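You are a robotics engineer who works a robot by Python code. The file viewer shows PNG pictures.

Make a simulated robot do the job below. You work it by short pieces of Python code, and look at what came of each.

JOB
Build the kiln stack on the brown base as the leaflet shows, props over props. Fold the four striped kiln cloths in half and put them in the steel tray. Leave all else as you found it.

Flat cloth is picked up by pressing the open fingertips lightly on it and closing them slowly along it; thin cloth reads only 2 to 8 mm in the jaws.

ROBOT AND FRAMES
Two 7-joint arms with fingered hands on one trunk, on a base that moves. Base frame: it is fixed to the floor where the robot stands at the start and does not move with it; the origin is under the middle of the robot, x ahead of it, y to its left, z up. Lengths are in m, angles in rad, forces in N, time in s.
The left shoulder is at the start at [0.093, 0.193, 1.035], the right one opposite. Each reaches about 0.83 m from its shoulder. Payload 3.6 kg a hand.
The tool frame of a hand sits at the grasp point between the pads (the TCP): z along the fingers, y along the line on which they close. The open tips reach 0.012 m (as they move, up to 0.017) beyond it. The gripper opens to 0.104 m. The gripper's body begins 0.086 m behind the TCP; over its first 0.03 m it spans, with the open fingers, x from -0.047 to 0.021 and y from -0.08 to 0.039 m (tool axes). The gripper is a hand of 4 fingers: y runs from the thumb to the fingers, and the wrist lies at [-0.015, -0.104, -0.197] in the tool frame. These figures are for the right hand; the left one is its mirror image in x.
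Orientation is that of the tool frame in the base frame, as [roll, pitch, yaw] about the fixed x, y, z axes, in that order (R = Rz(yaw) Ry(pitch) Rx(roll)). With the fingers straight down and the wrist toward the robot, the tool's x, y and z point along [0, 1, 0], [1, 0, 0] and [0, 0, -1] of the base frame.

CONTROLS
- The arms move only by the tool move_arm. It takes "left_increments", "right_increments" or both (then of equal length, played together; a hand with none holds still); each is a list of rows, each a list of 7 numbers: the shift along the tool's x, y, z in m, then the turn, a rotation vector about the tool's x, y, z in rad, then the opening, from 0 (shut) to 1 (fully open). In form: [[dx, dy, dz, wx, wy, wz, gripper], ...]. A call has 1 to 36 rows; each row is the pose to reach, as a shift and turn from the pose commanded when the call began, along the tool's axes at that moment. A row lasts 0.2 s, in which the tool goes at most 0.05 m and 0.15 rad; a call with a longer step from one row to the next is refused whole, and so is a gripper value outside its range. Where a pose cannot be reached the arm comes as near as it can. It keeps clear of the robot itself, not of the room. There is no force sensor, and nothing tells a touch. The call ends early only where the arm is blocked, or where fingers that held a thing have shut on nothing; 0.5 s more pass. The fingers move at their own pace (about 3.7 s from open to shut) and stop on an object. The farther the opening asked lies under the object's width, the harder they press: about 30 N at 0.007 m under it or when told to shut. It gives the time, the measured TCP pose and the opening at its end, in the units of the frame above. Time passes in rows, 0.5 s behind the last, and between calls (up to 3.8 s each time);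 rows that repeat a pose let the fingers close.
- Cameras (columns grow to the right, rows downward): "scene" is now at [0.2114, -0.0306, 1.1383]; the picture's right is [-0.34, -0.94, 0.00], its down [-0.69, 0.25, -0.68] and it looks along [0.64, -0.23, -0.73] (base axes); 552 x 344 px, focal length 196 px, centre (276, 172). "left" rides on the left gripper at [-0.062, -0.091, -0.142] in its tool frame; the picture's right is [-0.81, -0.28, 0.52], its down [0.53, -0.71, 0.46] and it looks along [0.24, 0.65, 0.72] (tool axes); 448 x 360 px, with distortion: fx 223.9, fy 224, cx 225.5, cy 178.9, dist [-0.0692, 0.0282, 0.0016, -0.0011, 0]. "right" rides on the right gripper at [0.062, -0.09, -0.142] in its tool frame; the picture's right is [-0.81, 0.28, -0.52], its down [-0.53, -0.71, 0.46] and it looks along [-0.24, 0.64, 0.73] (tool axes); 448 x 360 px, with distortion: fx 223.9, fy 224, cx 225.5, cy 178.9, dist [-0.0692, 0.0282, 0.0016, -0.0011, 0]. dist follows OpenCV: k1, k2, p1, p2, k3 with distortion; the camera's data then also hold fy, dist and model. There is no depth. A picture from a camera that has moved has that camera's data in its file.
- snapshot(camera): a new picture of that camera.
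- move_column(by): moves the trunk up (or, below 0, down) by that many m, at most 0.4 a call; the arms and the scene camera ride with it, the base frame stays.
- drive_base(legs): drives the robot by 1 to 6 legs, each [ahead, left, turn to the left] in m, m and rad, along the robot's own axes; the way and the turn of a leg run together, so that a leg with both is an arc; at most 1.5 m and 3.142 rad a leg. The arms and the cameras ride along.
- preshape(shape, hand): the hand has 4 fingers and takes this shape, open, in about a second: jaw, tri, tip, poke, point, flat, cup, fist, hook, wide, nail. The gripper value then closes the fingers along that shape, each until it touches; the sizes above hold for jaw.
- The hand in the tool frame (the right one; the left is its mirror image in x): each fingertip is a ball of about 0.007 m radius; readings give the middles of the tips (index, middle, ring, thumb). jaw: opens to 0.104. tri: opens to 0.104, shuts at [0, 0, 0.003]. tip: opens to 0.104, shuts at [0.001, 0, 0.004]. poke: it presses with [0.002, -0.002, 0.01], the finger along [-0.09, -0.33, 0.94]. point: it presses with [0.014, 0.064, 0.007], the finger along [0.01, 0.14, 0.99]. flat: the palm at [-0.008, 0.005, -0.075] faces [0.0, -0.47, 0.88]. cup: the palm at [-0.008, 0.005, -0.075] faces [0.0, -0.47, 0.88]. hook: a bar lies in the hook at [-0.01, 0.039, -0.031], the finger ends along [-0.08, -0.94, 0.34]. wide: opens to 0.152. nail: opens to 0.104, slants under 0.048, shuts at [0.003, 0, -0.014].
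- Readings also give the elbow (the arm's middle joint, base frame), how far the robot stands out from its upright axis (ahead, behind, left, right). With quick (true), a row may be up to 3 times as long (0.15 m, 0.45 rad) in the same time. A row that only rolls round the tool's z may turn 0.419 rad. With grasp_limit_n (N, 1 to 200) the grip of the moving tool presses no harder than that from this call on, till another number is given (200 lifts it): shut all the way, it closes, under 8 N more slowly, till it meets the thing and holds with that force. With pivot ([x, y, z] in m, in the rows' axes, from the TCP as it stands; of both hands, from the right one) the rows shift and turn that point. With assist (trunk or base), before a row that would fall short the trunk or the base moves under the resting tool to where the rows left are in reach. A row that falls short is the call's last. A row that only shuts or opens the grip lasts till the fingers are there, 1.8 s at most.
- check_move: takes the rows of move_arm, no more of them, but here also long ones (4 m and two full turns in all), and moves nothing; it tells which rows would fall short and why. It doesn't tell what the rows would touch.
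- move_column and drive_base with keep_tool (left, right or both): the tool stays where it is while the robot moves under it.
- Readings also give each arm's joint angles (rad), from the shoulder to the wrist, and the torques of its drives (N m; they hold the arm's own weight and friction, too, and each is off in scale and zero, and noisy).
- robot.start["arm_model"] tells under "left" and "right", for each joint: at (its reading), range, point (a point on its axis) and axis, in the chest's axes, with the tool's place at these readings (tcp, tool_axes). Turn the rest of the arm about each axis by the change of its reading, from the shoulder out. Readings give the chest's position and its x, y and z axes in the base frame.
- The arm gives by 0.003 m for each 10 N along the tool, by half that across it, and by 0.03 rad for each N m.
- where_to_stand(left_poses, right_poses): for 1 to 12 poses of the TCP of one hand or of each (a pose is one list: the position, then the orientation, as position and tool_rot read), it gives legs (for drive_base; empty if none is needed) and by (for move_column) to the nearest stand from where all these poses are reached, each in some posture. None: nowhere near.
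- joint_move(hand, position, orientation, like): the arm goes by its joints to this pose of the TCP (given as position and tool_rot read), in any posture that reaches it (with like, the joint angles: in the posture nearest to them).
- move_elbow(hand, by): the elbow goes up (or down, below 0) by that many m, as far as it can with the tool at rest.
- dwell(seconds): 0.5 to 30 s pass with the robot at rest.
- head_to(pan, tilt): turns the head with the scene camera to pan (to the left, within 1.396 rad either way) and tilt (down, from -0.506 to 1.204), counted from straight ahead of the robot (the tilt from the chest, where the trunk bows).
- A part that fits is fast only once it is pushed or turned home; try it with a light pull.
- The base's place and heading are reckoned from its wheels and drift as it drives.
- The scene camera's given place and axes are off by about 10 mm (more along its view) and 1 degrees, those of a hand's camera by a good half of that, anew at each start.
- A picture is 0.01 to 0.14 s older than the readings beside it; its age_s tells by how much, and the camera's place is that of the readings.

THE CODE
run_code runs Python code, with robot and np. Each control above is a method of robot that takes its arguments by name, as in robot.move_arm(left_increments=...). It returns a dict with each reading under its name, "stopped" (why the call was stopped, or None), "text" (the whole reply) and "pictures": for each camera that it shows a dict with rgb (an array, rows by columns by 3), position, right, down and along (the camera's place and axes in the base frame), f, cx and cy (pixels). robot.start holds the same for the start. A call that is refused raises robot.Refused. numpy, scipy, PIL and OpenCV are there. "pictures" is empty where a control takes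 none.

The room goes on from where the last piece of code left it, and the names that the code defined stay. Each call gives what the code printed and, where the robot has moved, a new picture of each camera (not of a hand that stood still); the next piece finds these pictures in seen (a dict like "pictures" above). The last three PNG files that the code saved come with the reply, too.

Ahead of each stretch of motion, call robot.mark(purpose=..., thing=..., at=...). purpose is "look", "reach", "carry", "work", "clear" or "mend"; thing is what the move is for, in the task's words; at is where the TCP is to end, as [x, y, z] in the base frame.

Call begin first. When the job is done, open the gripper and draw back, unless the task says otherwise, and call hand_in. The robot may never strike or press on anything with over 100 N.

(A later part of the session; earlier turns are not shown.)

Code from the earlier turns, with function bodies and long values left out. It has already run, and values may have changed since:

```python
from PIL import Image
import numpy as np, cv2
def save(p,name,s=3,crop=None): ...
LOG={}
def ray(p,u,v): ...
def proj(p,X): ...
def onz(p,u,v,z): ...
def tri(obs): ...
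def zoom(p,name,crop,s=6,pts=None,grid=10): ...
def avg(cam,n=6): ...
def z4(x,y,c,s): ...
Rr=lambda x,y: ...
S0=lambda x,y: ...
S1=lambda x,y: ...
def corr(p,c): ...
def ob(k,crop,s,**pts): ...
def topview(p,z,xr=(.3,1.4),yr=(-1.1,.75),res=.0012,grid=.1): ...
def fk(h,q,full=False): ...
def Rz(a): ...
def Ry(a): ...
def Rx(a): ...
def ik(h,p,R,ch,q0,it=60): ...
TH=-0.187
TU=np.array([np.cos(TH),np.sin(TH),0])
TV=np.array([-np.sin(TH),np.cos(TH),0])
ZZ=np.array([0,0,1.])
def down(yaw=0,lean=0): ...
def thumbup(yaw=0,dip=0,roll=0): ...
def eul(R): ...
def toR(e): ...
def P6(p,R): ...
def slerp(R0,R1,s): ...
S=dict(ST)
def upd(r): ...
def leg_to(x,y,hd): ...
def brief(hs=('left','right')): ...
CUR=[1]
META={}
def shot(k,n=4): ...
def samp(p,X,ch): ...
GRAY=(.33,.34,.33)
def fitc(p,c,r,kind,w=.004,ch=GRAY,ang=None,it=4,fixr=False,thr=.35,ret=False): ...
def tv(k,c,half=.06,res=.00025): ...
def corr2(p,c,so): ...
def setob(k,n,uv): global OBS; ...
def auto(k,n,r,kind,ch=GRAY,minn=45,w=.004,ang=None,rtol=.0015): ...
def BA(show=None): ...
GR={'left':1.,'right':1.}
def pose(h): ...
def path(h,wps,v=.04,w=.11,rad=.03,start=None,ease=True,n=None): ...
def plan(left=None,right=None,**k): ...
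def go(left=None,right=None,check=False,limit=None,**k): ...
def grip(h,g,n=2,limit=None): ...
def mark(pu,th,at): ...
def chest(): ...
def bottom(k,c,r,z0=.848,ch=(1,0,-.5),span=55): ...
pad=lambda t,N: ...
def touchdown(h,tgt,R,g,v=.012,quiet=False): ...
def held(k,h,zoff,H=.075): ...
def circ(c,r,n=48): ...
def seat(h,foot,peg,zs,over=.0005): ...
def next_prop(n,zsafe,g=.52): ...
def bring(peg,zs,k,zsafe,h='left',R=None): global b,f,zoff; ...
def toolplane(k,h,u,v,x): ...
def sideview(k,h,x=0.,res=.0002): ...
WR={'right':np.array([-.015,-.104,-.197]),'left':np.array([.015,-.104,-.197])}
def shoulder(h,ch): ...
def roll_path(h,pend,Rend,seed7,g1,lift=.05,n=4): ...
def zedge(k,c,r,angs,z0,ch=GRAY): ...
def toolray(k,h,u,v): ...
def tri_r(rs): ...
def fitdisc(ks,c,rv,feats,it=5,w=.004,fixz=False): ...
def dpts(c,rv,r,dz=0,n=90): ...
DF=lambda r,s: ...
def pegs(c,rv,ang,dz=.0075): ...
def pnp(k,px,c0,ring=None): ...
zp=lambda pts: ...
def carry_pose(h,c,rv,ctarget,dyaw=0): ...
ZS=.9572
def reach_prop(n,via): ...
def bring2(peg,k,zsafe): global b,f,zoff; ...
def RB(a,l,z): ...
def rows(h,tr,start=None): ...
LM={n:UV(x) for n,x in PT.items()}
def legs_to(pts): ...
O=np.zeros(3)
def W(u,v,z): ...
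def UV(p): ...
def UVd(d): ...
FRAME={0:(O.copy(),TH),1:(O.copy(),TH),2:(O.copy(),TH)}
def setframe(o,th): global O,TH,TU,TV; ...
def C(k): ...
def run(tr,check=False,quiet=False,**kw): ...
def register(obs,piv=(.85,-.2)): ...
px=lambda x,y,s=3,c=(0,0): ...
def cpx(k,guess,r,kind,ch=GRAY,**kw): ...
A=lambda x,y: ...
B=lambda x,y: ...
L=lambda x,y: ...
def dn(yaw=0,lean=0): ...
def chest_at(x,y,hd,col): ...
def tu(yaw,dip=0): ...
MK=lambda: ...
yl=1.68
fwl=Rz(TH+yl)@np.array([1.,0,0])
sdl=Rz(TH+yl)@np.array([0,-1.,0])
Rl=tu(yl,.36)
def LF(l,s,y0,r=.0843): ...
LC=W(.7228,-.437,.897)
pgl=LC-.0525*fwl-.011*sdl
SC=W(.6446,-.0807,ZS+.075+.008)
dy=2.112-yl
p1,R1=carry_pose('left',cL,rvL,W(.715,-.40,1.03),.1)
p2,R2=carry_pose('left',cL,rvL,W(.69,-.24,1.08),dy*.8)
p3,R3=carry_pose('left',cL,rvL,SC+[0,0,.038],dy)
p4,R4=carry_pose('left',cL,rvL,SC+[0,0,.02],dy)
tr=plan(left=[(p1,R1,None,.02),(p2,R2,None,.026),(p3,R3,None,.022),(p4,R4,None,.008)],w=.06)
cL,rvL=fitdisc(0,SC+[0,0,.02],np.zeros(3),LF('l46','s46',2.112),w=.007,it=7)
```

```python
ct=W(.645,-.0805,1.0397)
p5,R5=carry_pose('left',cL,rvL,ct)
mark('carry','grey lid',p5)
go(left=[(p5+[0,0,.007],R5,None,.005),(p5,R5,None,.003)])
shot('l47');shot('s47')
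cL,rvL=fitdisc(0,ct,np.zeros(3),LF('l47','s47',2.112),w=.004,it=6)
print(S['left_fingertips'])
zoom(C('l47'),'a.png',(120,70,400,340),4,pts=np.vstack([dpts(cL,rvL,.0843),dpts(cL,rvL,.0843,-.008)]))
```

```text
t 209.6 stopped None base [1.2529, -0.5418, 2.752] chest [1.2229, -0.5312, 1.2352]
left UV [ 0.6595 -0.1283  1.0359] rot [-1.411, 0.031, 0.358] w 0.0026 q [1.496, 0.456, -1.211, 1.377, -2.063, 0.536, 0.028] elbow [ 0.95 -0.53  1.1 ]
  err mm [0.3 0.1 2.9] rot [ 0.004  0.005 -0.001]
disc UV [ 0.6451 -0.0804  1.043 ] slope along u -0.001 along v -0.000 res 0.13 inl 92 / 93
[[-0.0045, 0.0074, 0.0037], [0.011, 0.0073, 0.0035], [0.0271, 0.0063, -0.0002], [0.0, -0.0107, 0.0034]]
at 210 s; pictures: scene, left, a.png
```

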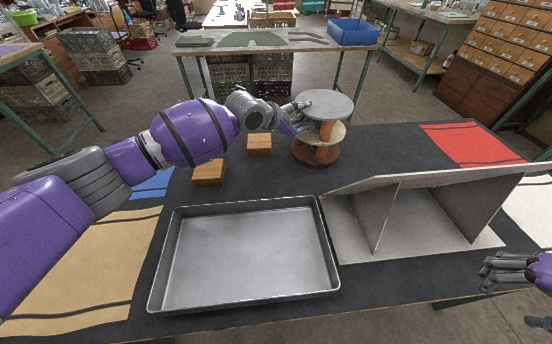

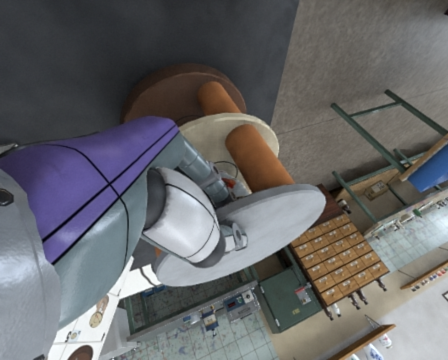

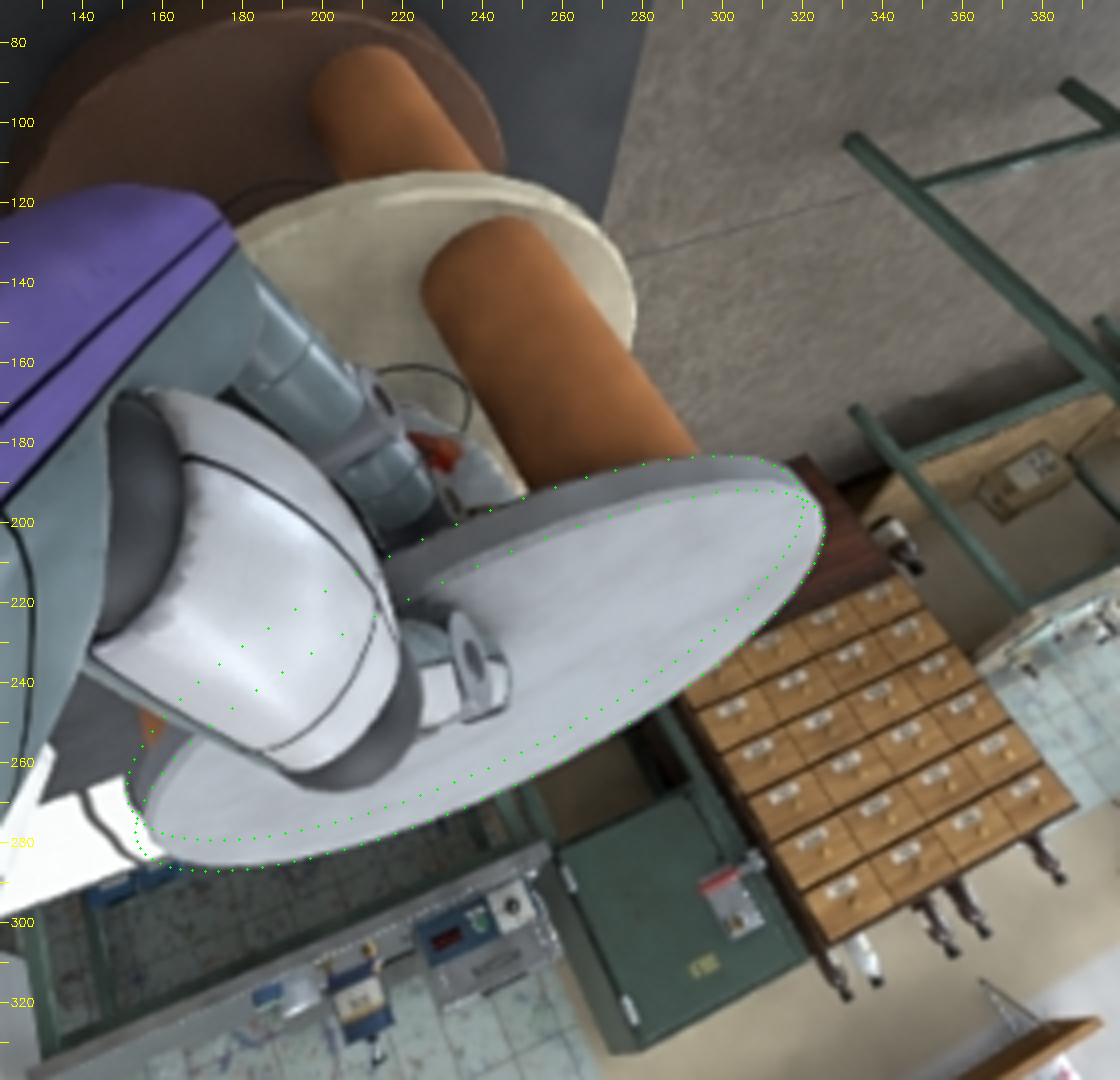

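```python
print(META['l46']['left_joint torques'],S['left_joint torques'],META['l46']['chest position'],S['chest position'])
for k in('l46','l47'):
    for z in(.957,.959,.961):
        g=fitc(C(k),W(.6145,-.1355,z),.017,'up',w=.003,ch=(-1,0,2),ang=np.degrees(TH)+np.r_[-150:-20:5],fixr=True);print(k,'foot',z,UV(g[0]),g[3])
for z in(1.032,1.034,1.036):
    g=fitc(C('l46'),W(.6145,-.1355,z),.0081,'up',w=.003,ch=(1,0,0));print('top',z,UV(g[0]),g[1:])
zoom(C('s47'),'b.png',(260,60,370,175),9,pts=np.vstack([dpts(cL,rvL,.0843,-.008),circ(W(.7064,-.0796,1.0322),.017)]))
```

```text
[16.84, 0.7, 6.54, 4.81, -0.09, -1.93, 0.08] [13.85, 0.69, 4.91, 2.99, 0.21, -1.03, 0.06] [1.2225, -0.5309, 1.2351] [1.2229, -0.5312, 1.2352]
l46 foot 0.957 [ 0.6151 -0.1334  0.957 ] 26
l46 foot 0.959 [ 0.6161 -0.1351  0.959 ] 26
l46 foot 0.961 [ 0.617  -0.1367  0.961 ] 26
l47 foot 0.957 [ 0.6149 -0.1334  0.957 ] 26
l47 foot 0.959 [ 0.6159 -0.1353  0.959 ] 26
l47 foot 0.961 [ 0.617  -0.1372  0.961 ] 26
top 1.032 [ 0.615  -0.1321  1.032 ] (np.float64(0.008738264916651405), 0.000302758117724059, 57)
top 1.034 [ 0.6169 -0.1356  1.034 ] (np.float64(0.00854693011138508), 0.00030114761296240813, 58)
top 1.036 [ 0.6187 -0.1392  1.036 ] (np.float64(0.008327473836853663), 0.0003107067006804026, 58)
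at 210 s; pictures: b.png
```

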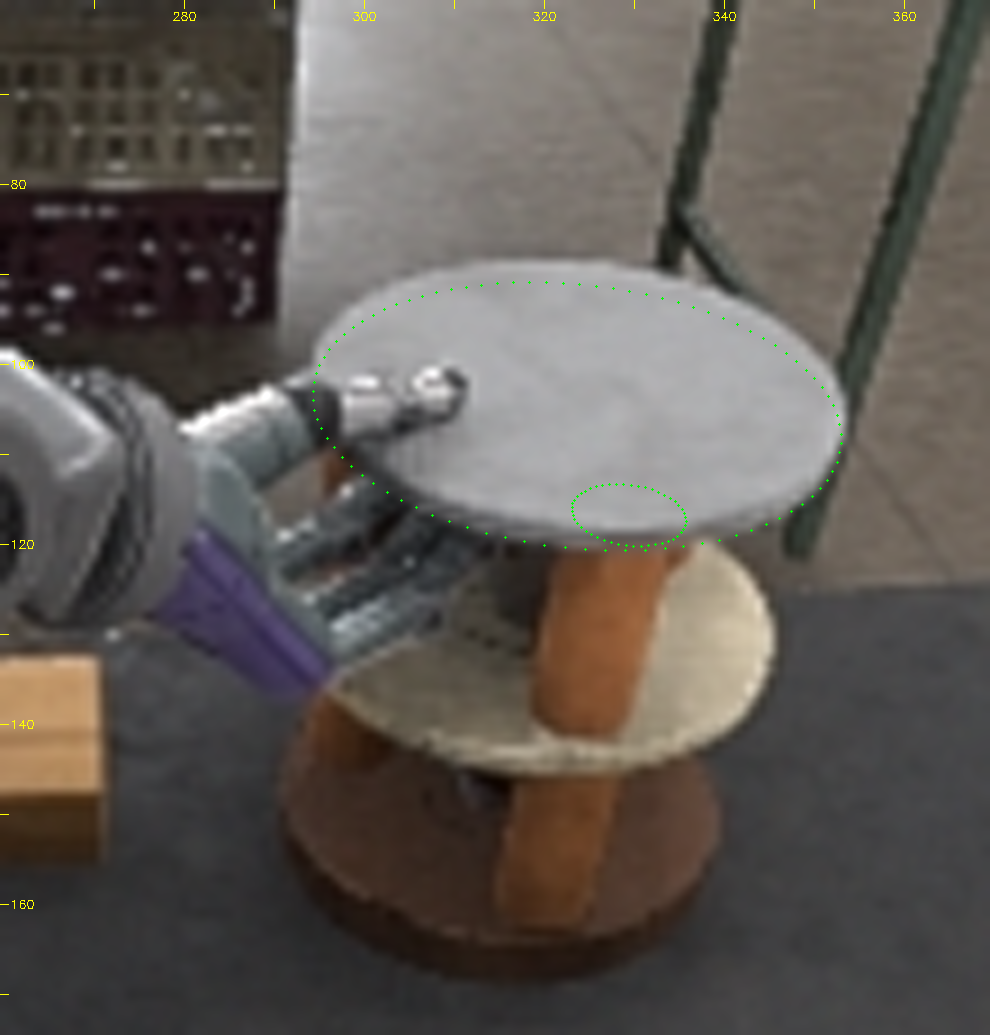

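```python
p,R=pose('left');fw=Rz(TH+2.112)@np.array([1.,0,0])
mark('clear','grey lid',p-.1*fw)
upd(robot.move_arm(left_increments=[[float(x) for x in R.T@np.array([0,0,.002])]+[0,0,0,.12],[float(x) for x in R.T@np.array([0,0,.004])]+[0,0,0,.22]]));GR['left']=.22
p,R=pose('left');print(UV(p),S['left_fingertips'])
go(left=[(p-.06*fw,R,None,.014),(p-.2*fw+[0,0,.03],tu(2.2,.1),None,.035)])
shot('l48');shot('s48')
cL,rvL=fitdisc(0,ct+[0,0,.002],np.zeros(3),LF('l48','s48',2.2)[:2]+[('s48',.0843,0,'down',np.degrees(TH)+np.r_[90:270:5],GRAY)],w=.004,it=6)
zoom(C('s48'),'a.png',(260,60,370,175),9)
zoom(C('l48'),'b.png',(120,70,448,360),4)
def topuv(k,z,ur,vr,res=.0008,grid=.05):
    us=np.arange(ur[0],ur[1],res);vs=np.arange(vr[0],vr[1],res);U,V=np.meshgrid(us,vs,indexing='ij')   # seen from behind: far side up
    X=O+U.ravel()[:,None]*TU+V.ravel()[:,None]*TV+z*ZZ;p=C(k);uv=proj(p,X).astype(np.float32)
    D=X-p['position'];zz=D@p['along'];uv[(zz<.02)|(np.linalg.norm(D,axis=1)>2.2*zz)]=-10
    im=cv2.remap(np.ascontiguousarray(p['rgb']),uv[:,0].reshape(U.shape),uv[:,1].reshape(U.shape),cv2.INTER_CUBIC)
    if grid:
        for u in np.arange(np.ceil(ur[0]/grid)*grid,ur[1],grid):
            r=min(int(round((u-ur[0])/res)),im.shape[0]-1);im[r,::5]=(0,255,255);cv2.putText(im,'%.2f'%u,(2,r-2),0,.4,(255,255,0),1)
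        for v in np.arange(np.ceil(vr[0]/grid)*grid,vr[1],grid):
            c=min(int(round((v-vr[0])/res)),im.shape[1]-1);im[::5,c]=(0,255,255);cv2.putText(im,'%.2f'%v,(c+2,12),0,.4,(255,255,0),1)
    return im
Image.fromarray(np.hstack([topuv(k,.851,(.47,1.14),(-.86,-.48)) for k in('s43','s38','s35')])).save('c.png')
```

```text
[ 0.6598 -0.129   1.0369] [[-0.0052, 0.0112, 0.003], [0.0109, 0.0109, 0.0034], [0.0282, 0.0097, -0.0004], [-0.0003, -0.015, 0.0019]]
t 213.3 stopped None base [1.2529, -0.5418, 2.752] chest [1.223, -0.5313, 1.2354]
left UV [ 0.7636 -0.3006  1.0677] rot [-1.67, -0.003, 0.44] w 0.0244 q [1.508, 1.045, -1.147, 2.075, -1.97, 0.899, 0.297] elbow [ 1.02 -0.7   1.16]
  err mm [ 0.8 -0.2  0.8] rot [ 0.002 -0.002  0.001]
disc UV [ 0.6452 -0.0813  1.0427] slope along u -0.003 along v -0.001 res 0.12 inl 92 / 94
at 213 s; pictures: scene, left, a.png, b.png, c.png
```

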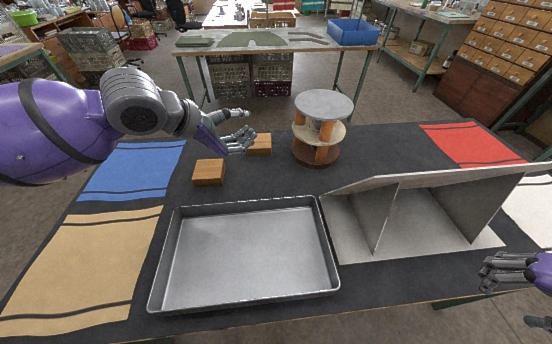

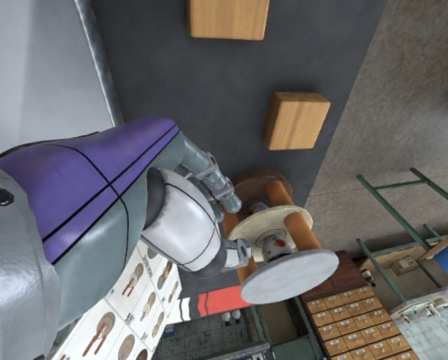

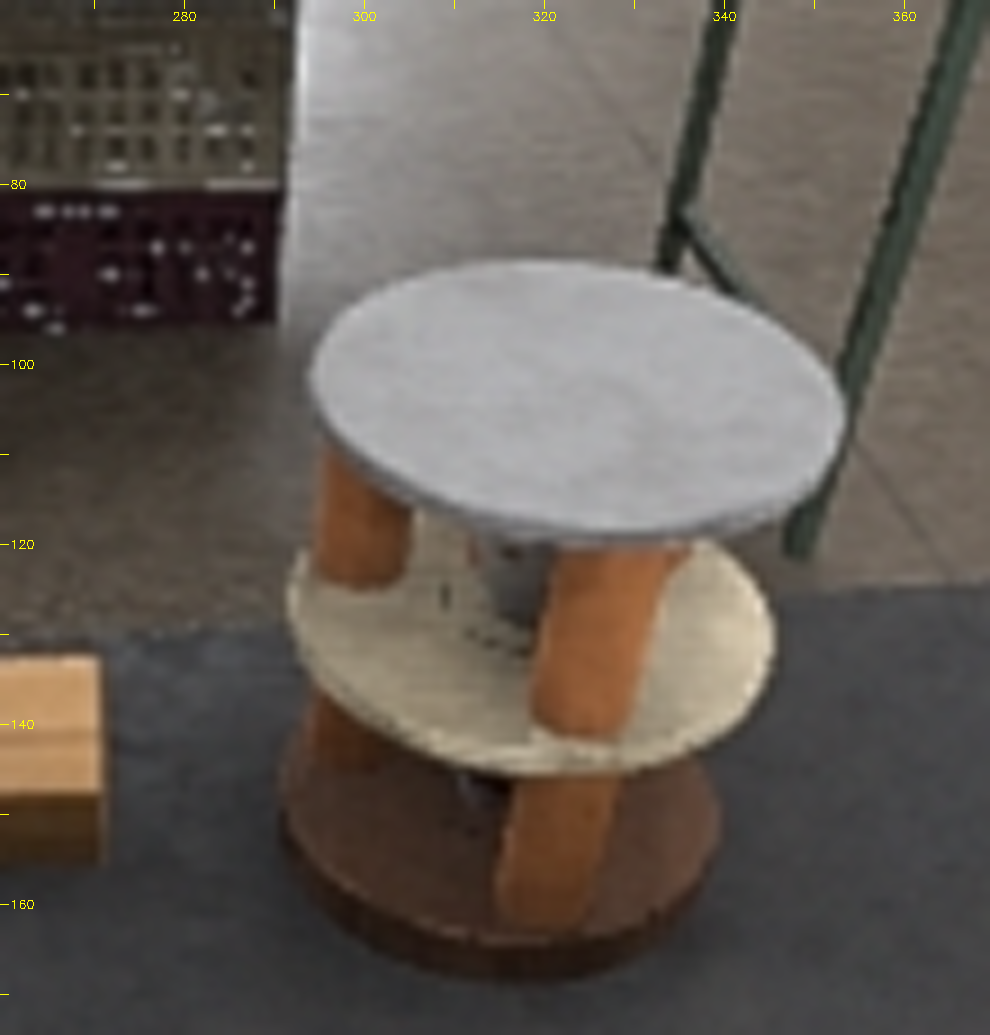

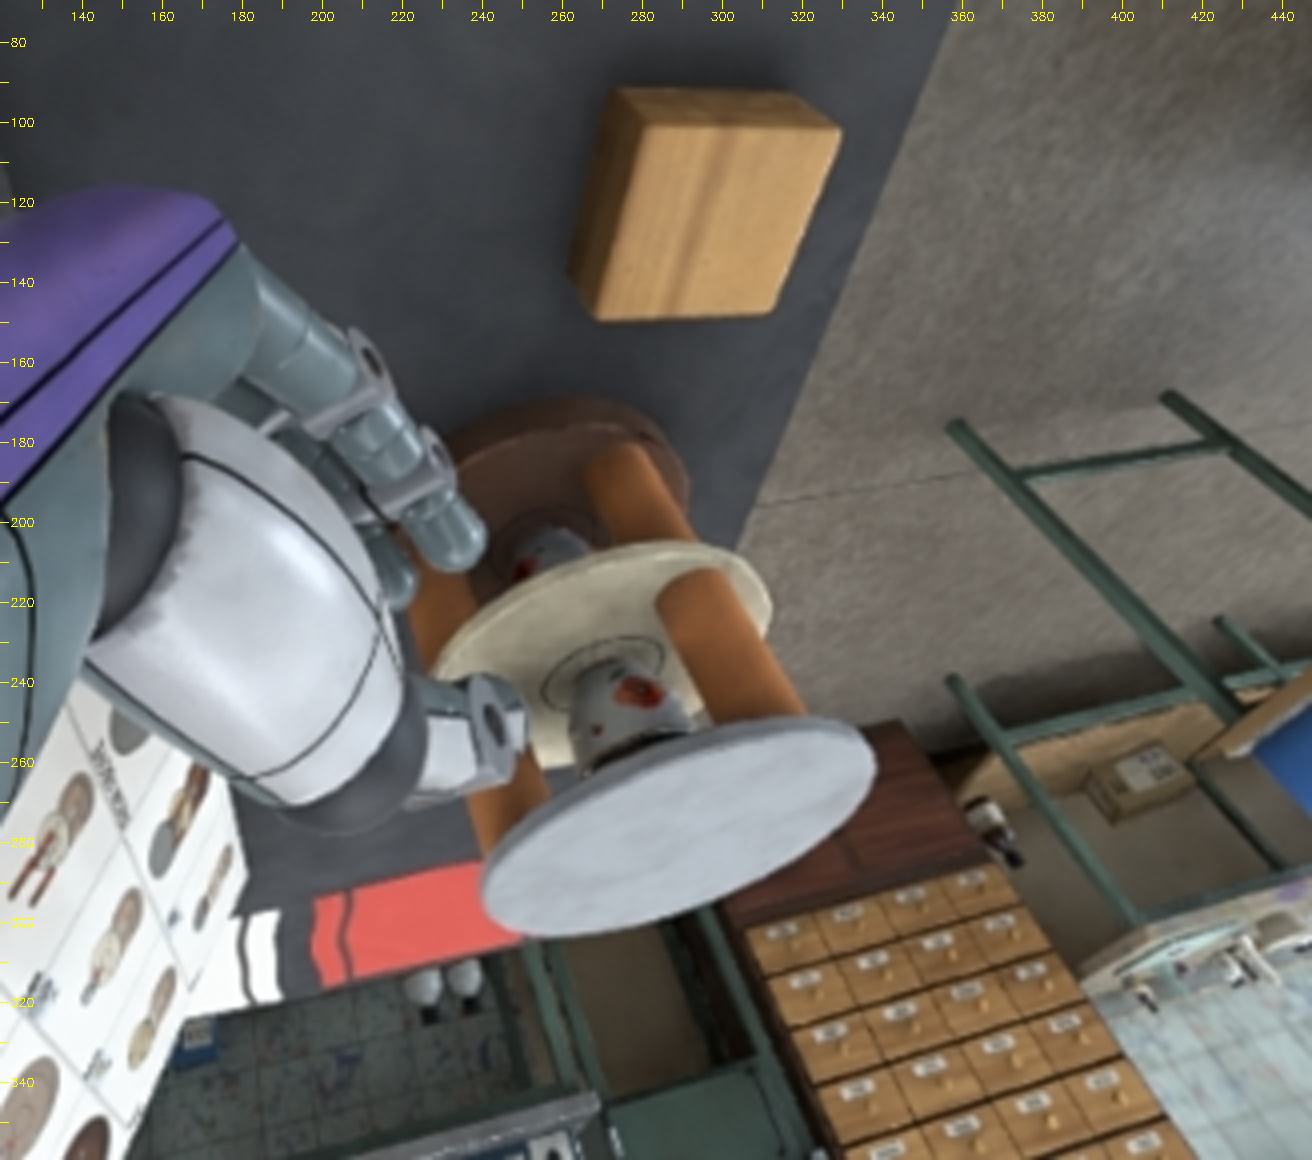

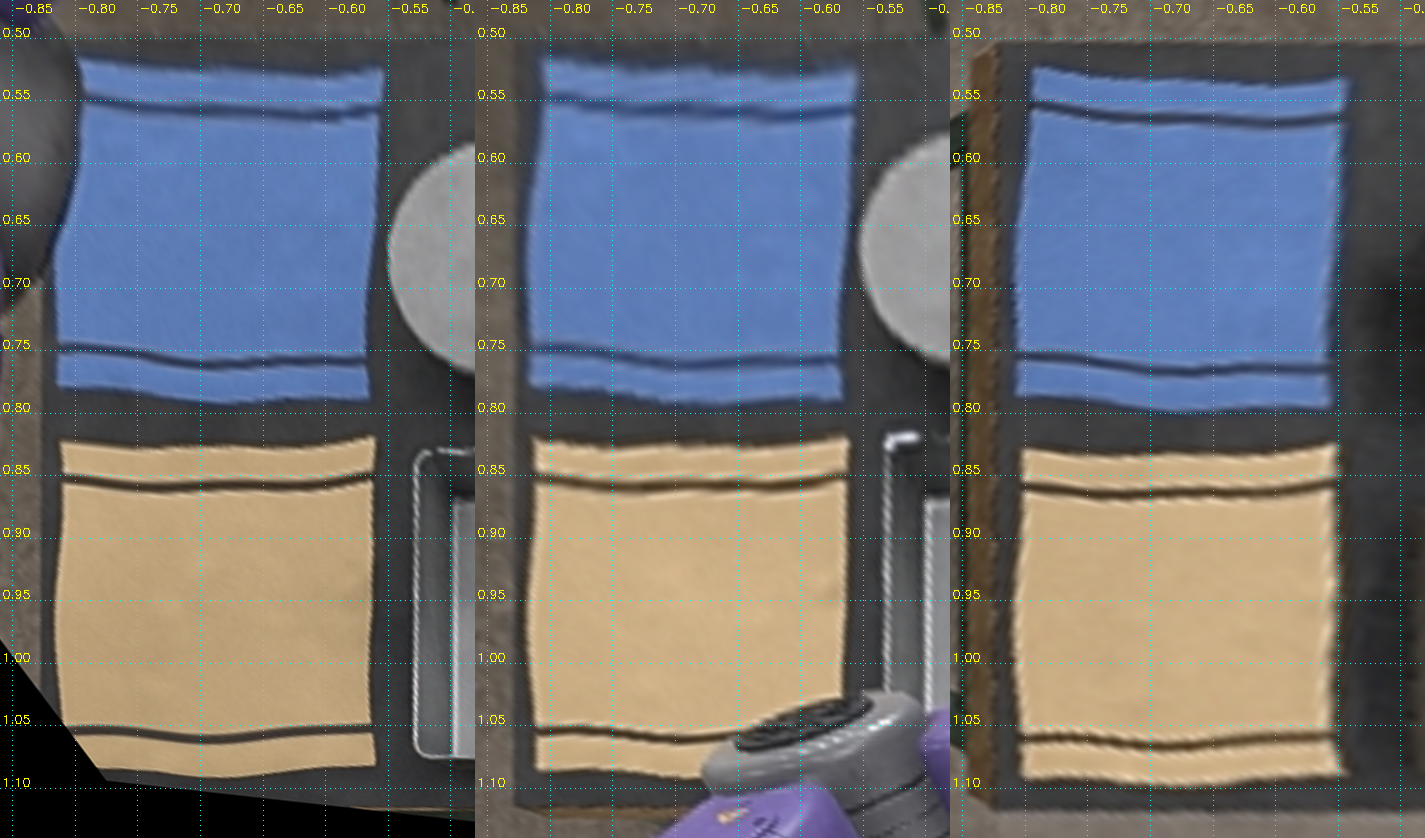

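```python
pl=W(.87,-.43,1.04);Rn=dn(-.2)
q,e,el=ik('left',pl,Rn,chest(),[1.3,.8,-1.1,2.1,.7,-1.4,1.0],it=120);print(q.round(2),e,UV(el))
q0=np.array(S['left_joint angles']);cp,cR=chest()
for s_ in np.linspace(0,1,7):
    pp,RR=fk('left',q0+(q-q0)*s_);pp=cp+cR@pp;RR=cR@RR;print(UV(pp).round(3),'cam',UV(pp+RR@[-.062,-.091,-.142]).round(2))
for u0,v0,col in[(1.45,-.55,.19)]:
    b=W(u0,v0,0);ch=chest_at(b[0],b[1],TH+np.pi,col)
    for n,c,R in[('tan',(.956,-.687,.858),dn()),('tan up',(.956,-.687,1.04),dn()),('tray up',(.92,-.345,1.04),dn()),('tray end',(.99,-.345,.87),dn(0,.35))]:
        for h,sg in(('left',-1),('right',1)):
            p=W(c[0],c[1]+sg*.095,c[2]);q_,e,el=ik(h,p,R,ch,[1.2,.8,-1.1,2.,.6,-1.3,1.0],it=120);print(n,h,q_.round(2),round(e,4),UV(el).round(2),np.linalg.norm(p+R@WR[h]-shoulder(h,ch)).round(3))
```

```text
[ 1.43  1.22 -0.95  2.42  0.97 -1.49  1.1 ] 4.333437104183435e-05 [ 1.0622 -0.7331  1.1776]
[ 0.763 -0.301  1.068] cam [ 0.79 -0.44  1.17]
[ 0.813 -0.248  1.144] cam [ 0.82 -0.43  1.15]
[ 0.814 -0.25   1.224] cam [ 0.85 -0.41  1.15]
[ 0.778 -0.29   1.253] cam [ 0.89 -0.39  1.15]
[ 0.75  -0.341  1.209] cam [ 0.92 -0.38  1.17]
[ 0.776 -0.386  1.119] cam [ 0.94 -0.38  1.18]
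[ 0.87 -0.43  1.04] cam [ 0.97 -0.39  1.18]
tan left [ 1.08  1.03 -1.06  1.98  0.54 -1.09  1.01] 0.0 [ 1.27 -1.    1.09] 0.38
tan right [ 1.24  0.25 -1.27  1.72  0.27 -1.54  1.26] 0.0 [ 1.16 -0.31  1.03] 0.435
tan up left [ 1.48  1.1  -0.95  2.14  0.96 -1.45  0.93] 0.0 [ 1.24 -1.01  1.16] 0.34
tan up right [ 2.04  0.31 -1.62  1.88  0.99 -1.53  1.59] 0.0 [ 1.09 -0.29  1.25] 0.401
tray up left [ 1.98  0.08 -1.56  1.55  0.95 -1.52  1.48] 0.0 [ 1.08 -0.74  1.23] 0.47
tray up right [ 1.43  1.16 -0.88  1.93  1.04 -1.32  0.68] 0.0 [ 1.26 -0.08  1.17] 0.391
tray end left [ 1.05  0.08 -1.37  1.76 -0.31 -1.61  1.35] 0.0 [ 1.2  -0.74  0.98] 0.427
tray end right [ 0.73  1.35 -0.99  2.14 -0.13 -0.76  1.54] 0.0001 [ 1.35 -0.06  1.14] 0.339
at 213 s; pictures: none, as the robot has not moved
```

```python
mark('reach','tan kiln cloth',W(.956,-.782,.86))
upd(robot.joint_move(hand='left',position=[float(x) for x in pl],orientation=[float(x) for x in eul(Rn)],like=[float(x) for x in q]))
upd(robot.drive_base(legs=legs_to([(1.45,-.55,np.pi)])));brief()
x,y,h=S['robot x, y, heading'];print(UV(np.array([x,y,0])),h-TH)
CUR[0]=5;FRAME[5]=(O.copy(),TH)
shot('s49');shot('l49');shot('r49')
LM['lid']=UV(cL)
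zoom(C('s49'),'a.png',(0,0,552,344),3,grid=20,pts=np.vstack([circ(W(*LM['lid']),.0843),[W(*LM['ltr'])]]))
Image.fromarray(np.hstack([topuv(k,.851,(.47,1.14),(-.86,-.1)) for k in('s49',)]+[topuv('l49',.851,(.47,1.14),(-.86,-.4))])).save('b.png')
```

```text
t 220.1 stopped None base [1.3207, -0.8185, 2.954] chest [1.2895, -0.8093, 1.2351]
left UV [ 1.0246 -0.7737  1.04  ] rot [3.14, -0.002, -1.758] w 0.0244 q [1.44, 1.227, -0.951, 2.421, 0.967, -1.491, 1.101] elbow [ 1.27 -1.03  1.18]
right UV [ 1.1874 -0.203   0.9637] rot [-3.14, -0.004, -1.056] w 0.04 q [1.15, 2.126, -1.356, 2.367, 2.131, -0.403, -0.913] elbow [ 1.49 -0.08  1.33]
[ 1.4441 -0.5564  0.    ] 3.144304179882267
at 220 s; pictures: scene, right, left, a.png, b.png
```

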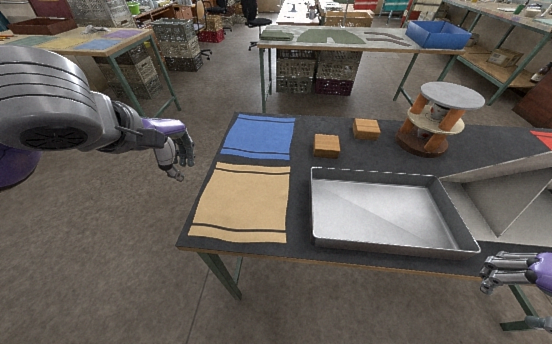

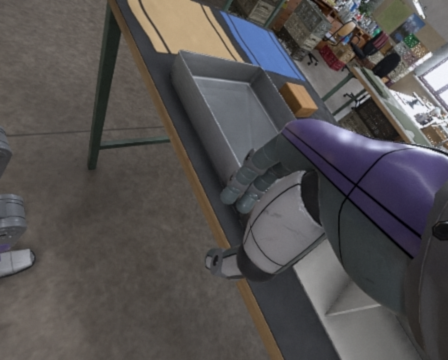

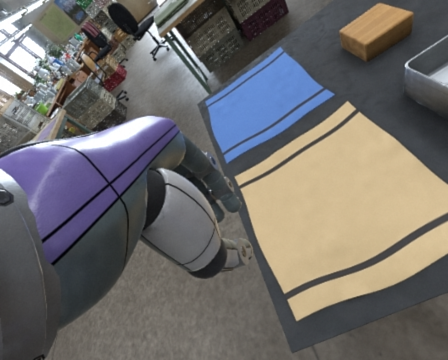

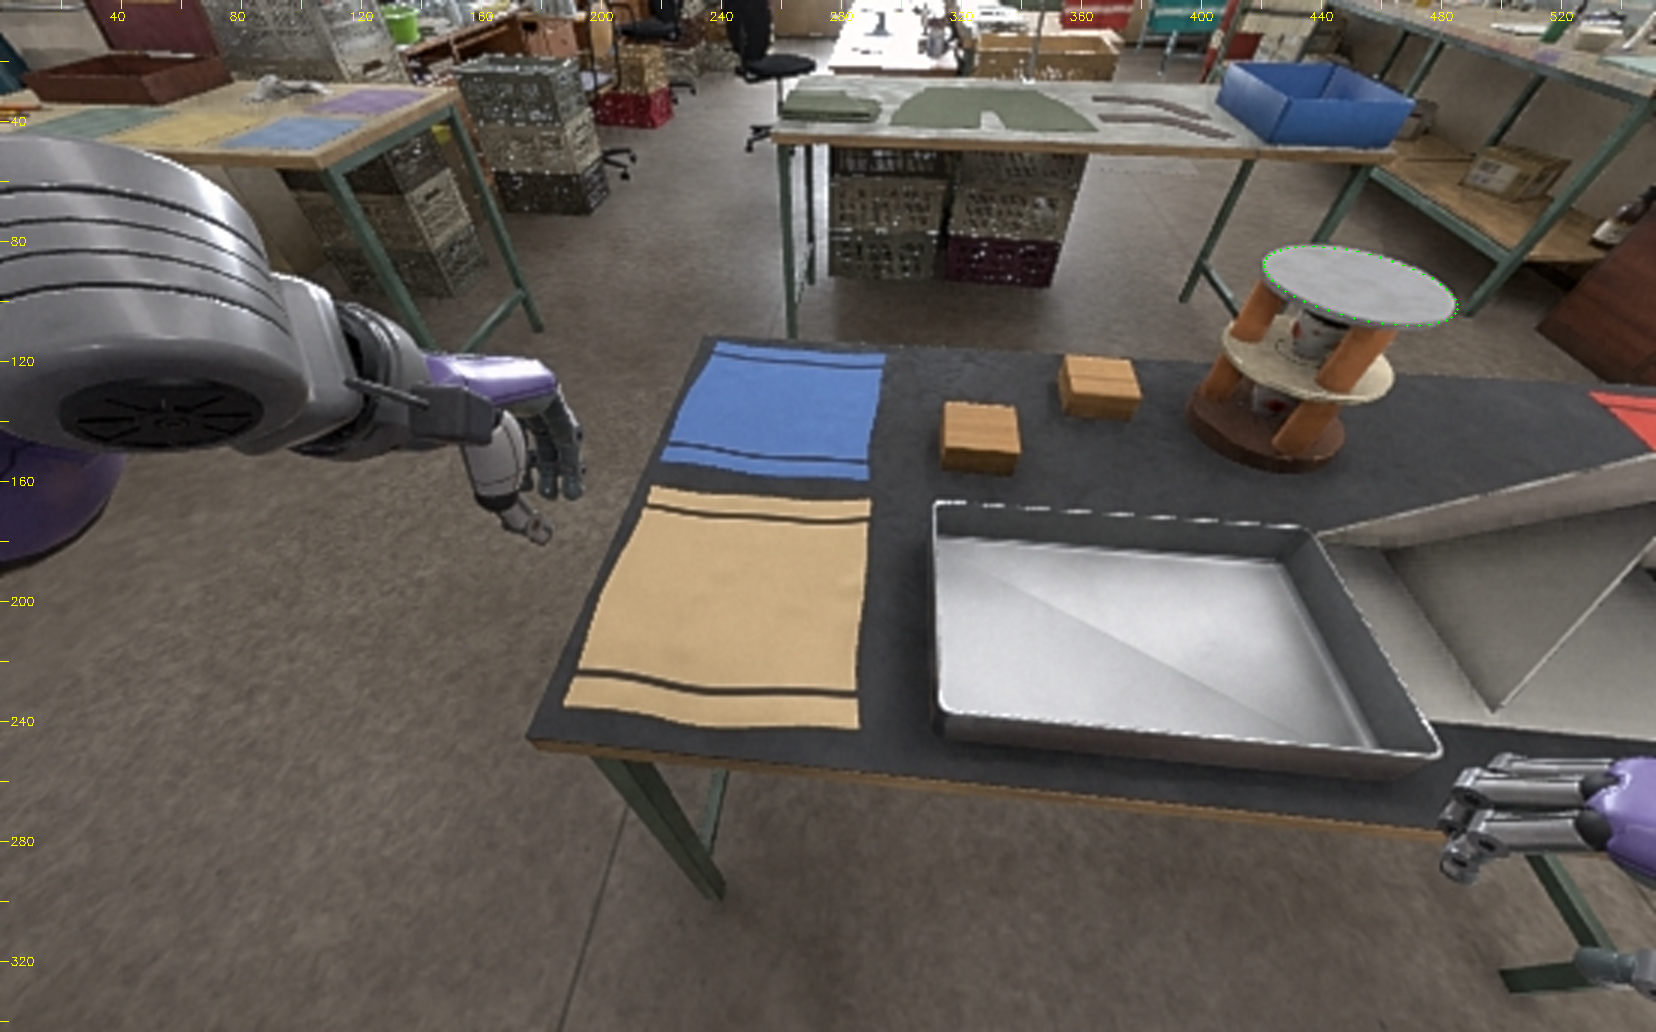

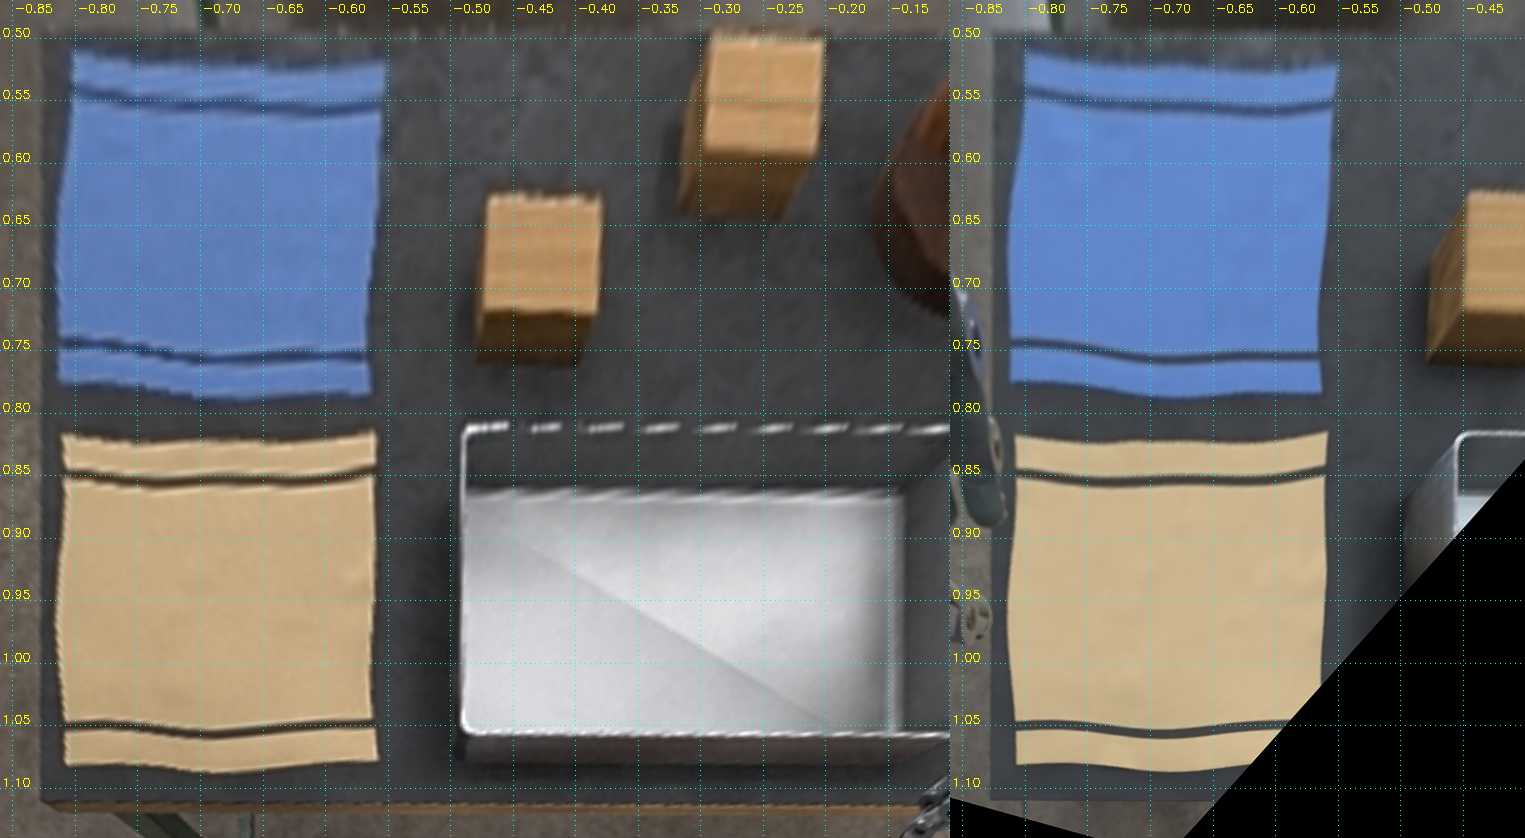

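```python
def pair(u,v,z,half=.093,lean=0,du=0):
    return (W(u-du,v-half,z),dn(0,lean)),(W(u+du,v+half,z),dn(0,lean))
def two(wl,wr,**k):
    tl=path('left',wl,**k);tr=path('right',wr,**k);N=max(len(tl),len(tr))
    return {'left':path('left',wl,n=N,**k),'right':path('right',wr,n=N,**k)}
for half in(.075,.085,.09,.095):
    (a,Ra),(b_,Rb)=pair(.951,-.687,.885,half)
    TR=two([(a+[0,0,.05],Ra,.62),(a,Ra,.62,.02)],[(W(1.07,-.36,.99),dn(.35),.55),(b_+[0,0,.075],Rb,.62),(b_,Rb,.62,.02)])
    print(half);run(TR,check=True)
```

```text
0.075
right hand would fall short: row 4, 5, 6, 7, 8 (row 4: joint 4 at its end (1 is at the shoulder); short by 0.029 m and 0.052 rad; another posture of the arm reaches the last pose; with assist the robot looks for a place from which the rows are in reach)
left fingertips at the last pose, as now bent (base frame): [[0.781, -0.918, 0.881], [0.778, -0.935, 0.881], [0.774, -0.951, 0.885], [0.817, -0.931, 0.882]]
right fingertips at the last pose, as now bent (base frame): [[0.799, -0.781, 0.881], [0.801, -0.764, 0.881], [0.804, -0.748, 0.885], [0.854, -0.785, 0.882]]
0.085
right hand would fall short: row 4, 5, 6, 7, 8 (row 4: joint 4 at its end (1 is at the shoulder); short by 0.027 m and 0.052 rad; another posture of the arm reaches the last pose; with assist the robot looks for a place from which the rows are in reach)
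left fingertips at the last pose, as now bent (base frame): [[0.779, -0.928, 0.881], [0.776, -0.945, 0.881], [0.772, -0.961, 0.885], [0.816, -0.941, 0.882]]
right fingertips at the last pose, as now bent (base frame): [[0.8, -0.771, 0.881], [0.803, -0.754, 0.881], [0.806, -0.738, 0.885], [0.856, -0.775, 0.882]]
0.09
right hand would fall short: row 4, 5, 6, 7, 8 (row 4: joint 4 at its end (1 is at the shoulder); short by 0.026 m and 0.052 rad; another posture of the arm reaches the last pose; with assist the robot looks for a place from which the rows are in reach)
left fingertips at the last pose, as now bent (base frame): [[0.778, -0.933, 0.881], [0.775, -0.949, 0.881], [0.771, -0.966, 0.885], [0.815, -0.946, 0.882]]
right fingertips at the last pose, as now bent (base frame): [[0.801, -0.766, 0.881], [0.804, -0.749, 0.881], [0.807, -0.733, 0.885], [0.856, -0.771, 0.882]]
0.095
right hand would fall short: row 4, 5, 6, 7, 8 (row 4: joint 4 at its end (1 is at the shoulder); short by 0.019 m and 0.035 rad; another posture of the arm reaches the last pose; with assist the robot looks for a place from which the rows are in reach)
left fingertips at the last pose, as now bent (base frame): [[0.777, -0.938, 0.881], [0.774, -0.954, 0.881], [0.77, -0.971, 0.885], [0.814, -0.951, 0.882]]
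right fingertips at the last pose, as now bent (base frame): [[0.802, -0.761, 0.881], [0.805, -0.744, 0.881], [0.808, -0.729, 0.885], [0.857, -0.766, 0.882]]
at 220 s; pictures: scene
```

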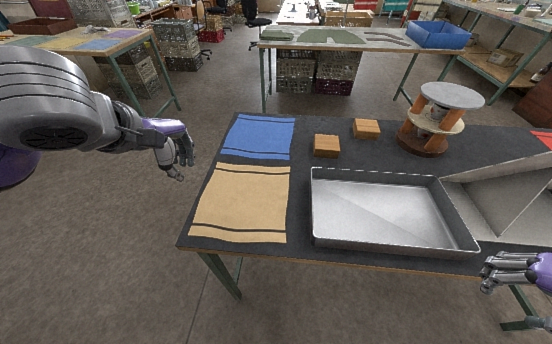

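```python
def cambox(k,h,w,hh,d):
    t=np.array(META[k][h+'_position']);R=toR(META[k][h+'_tool_rot']);sg=1 if h=='right' else -1
    c=np.array([.062*sg,-.0905,-.142]);a=np.array([-.24*sg,.645,.725]);r_=np.array([-.81,.28*sg,-.52*sg]);dn_=np.array([-.53*sg,-.71,.46])
    Ps=[];lin=np.linspace(-1,1,9)
    for i in(-1,1):
        for j in(-1,1):
            for s_ in lin: Ps+=[c+i*w*r_+j*hh*dn_-d*(s_+1)/2*a,c+s_*w*r_+j*hh*dn_-d*(i+1)/2*a,c+i*w*r_+s_*hh*dn_-d*(j+1)/2*a]
    Ps=np.array(Ps);return t+Ps@R.T,np.abs(Ps[:,0]).max()
ims=[]
for k,cr in(('s49',(110,105,190,175)),('s39',(195,150,275,220)),('s34',(55,155,135,225)),('s1',(345,0,425,70))):
    if k not in META: META[k]=robot.start
    Pp,m=cambox(k,'left',.013,.013,.024);ims.append(zoom(C(k),'a.png',cr,8,pts=Pp))
print(m);Image.fromarray(np.vstack([np.hstack(ims[:2]),np.hstack(ims[2:])])).save('a.png')
```

```text
0.08517999999999999
at 220 s; pictures: a.png
```

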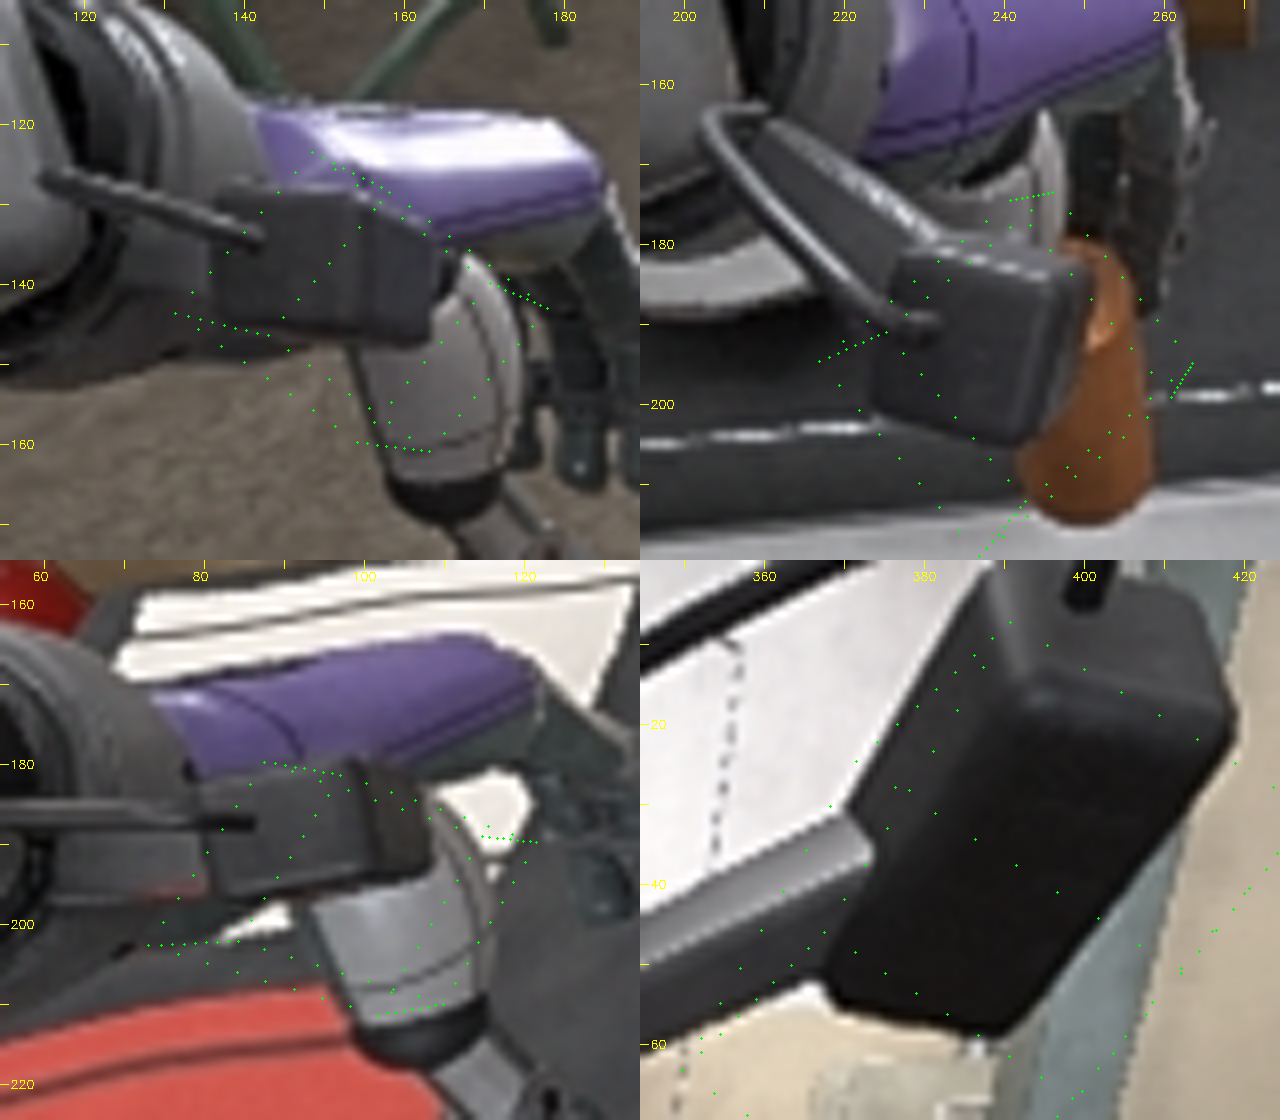

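```python
brief()
for k in ['s50','l50','r50']: shot(k)
zoom(C('s50'),'a.png',(0,0,552,344),2)
im=topuv('s50',.851,(.45,1.15),(-.9,0),res=.001);Image.fromarray(im).save('b.png')
Image.fromarray(np.hstack([LOG['l50']['rgb'],LOG['r50']['rgb']])).resize((1792,720)).save('c.png')
```

```text
t 220.1 stopped None base [1.3207, -0.8185, 2.954] chest [1.2895, -0.8093, 1.2351]
left UV [ 1.0246 -0.7737  1.04  ] rot [3.14, -0.002, -1.758] w 0.0244 q [1.44, 1.227, -0.951, 2.421, 0.967, -1.491, 1.101] elbow [ 1.27 -1.03  1.18]
right UV [ 1.1874 -0.203   0.9637] rot [-3.14, -0.004, -1.056] w 0.04 q [1.15, 2.126, -1.356, 2.367, 2.131, -0.403, -0.913] elbow [ 1.49 -0.08  1.33]
at 220 s; pictures: a.png, b.png, c.png
```

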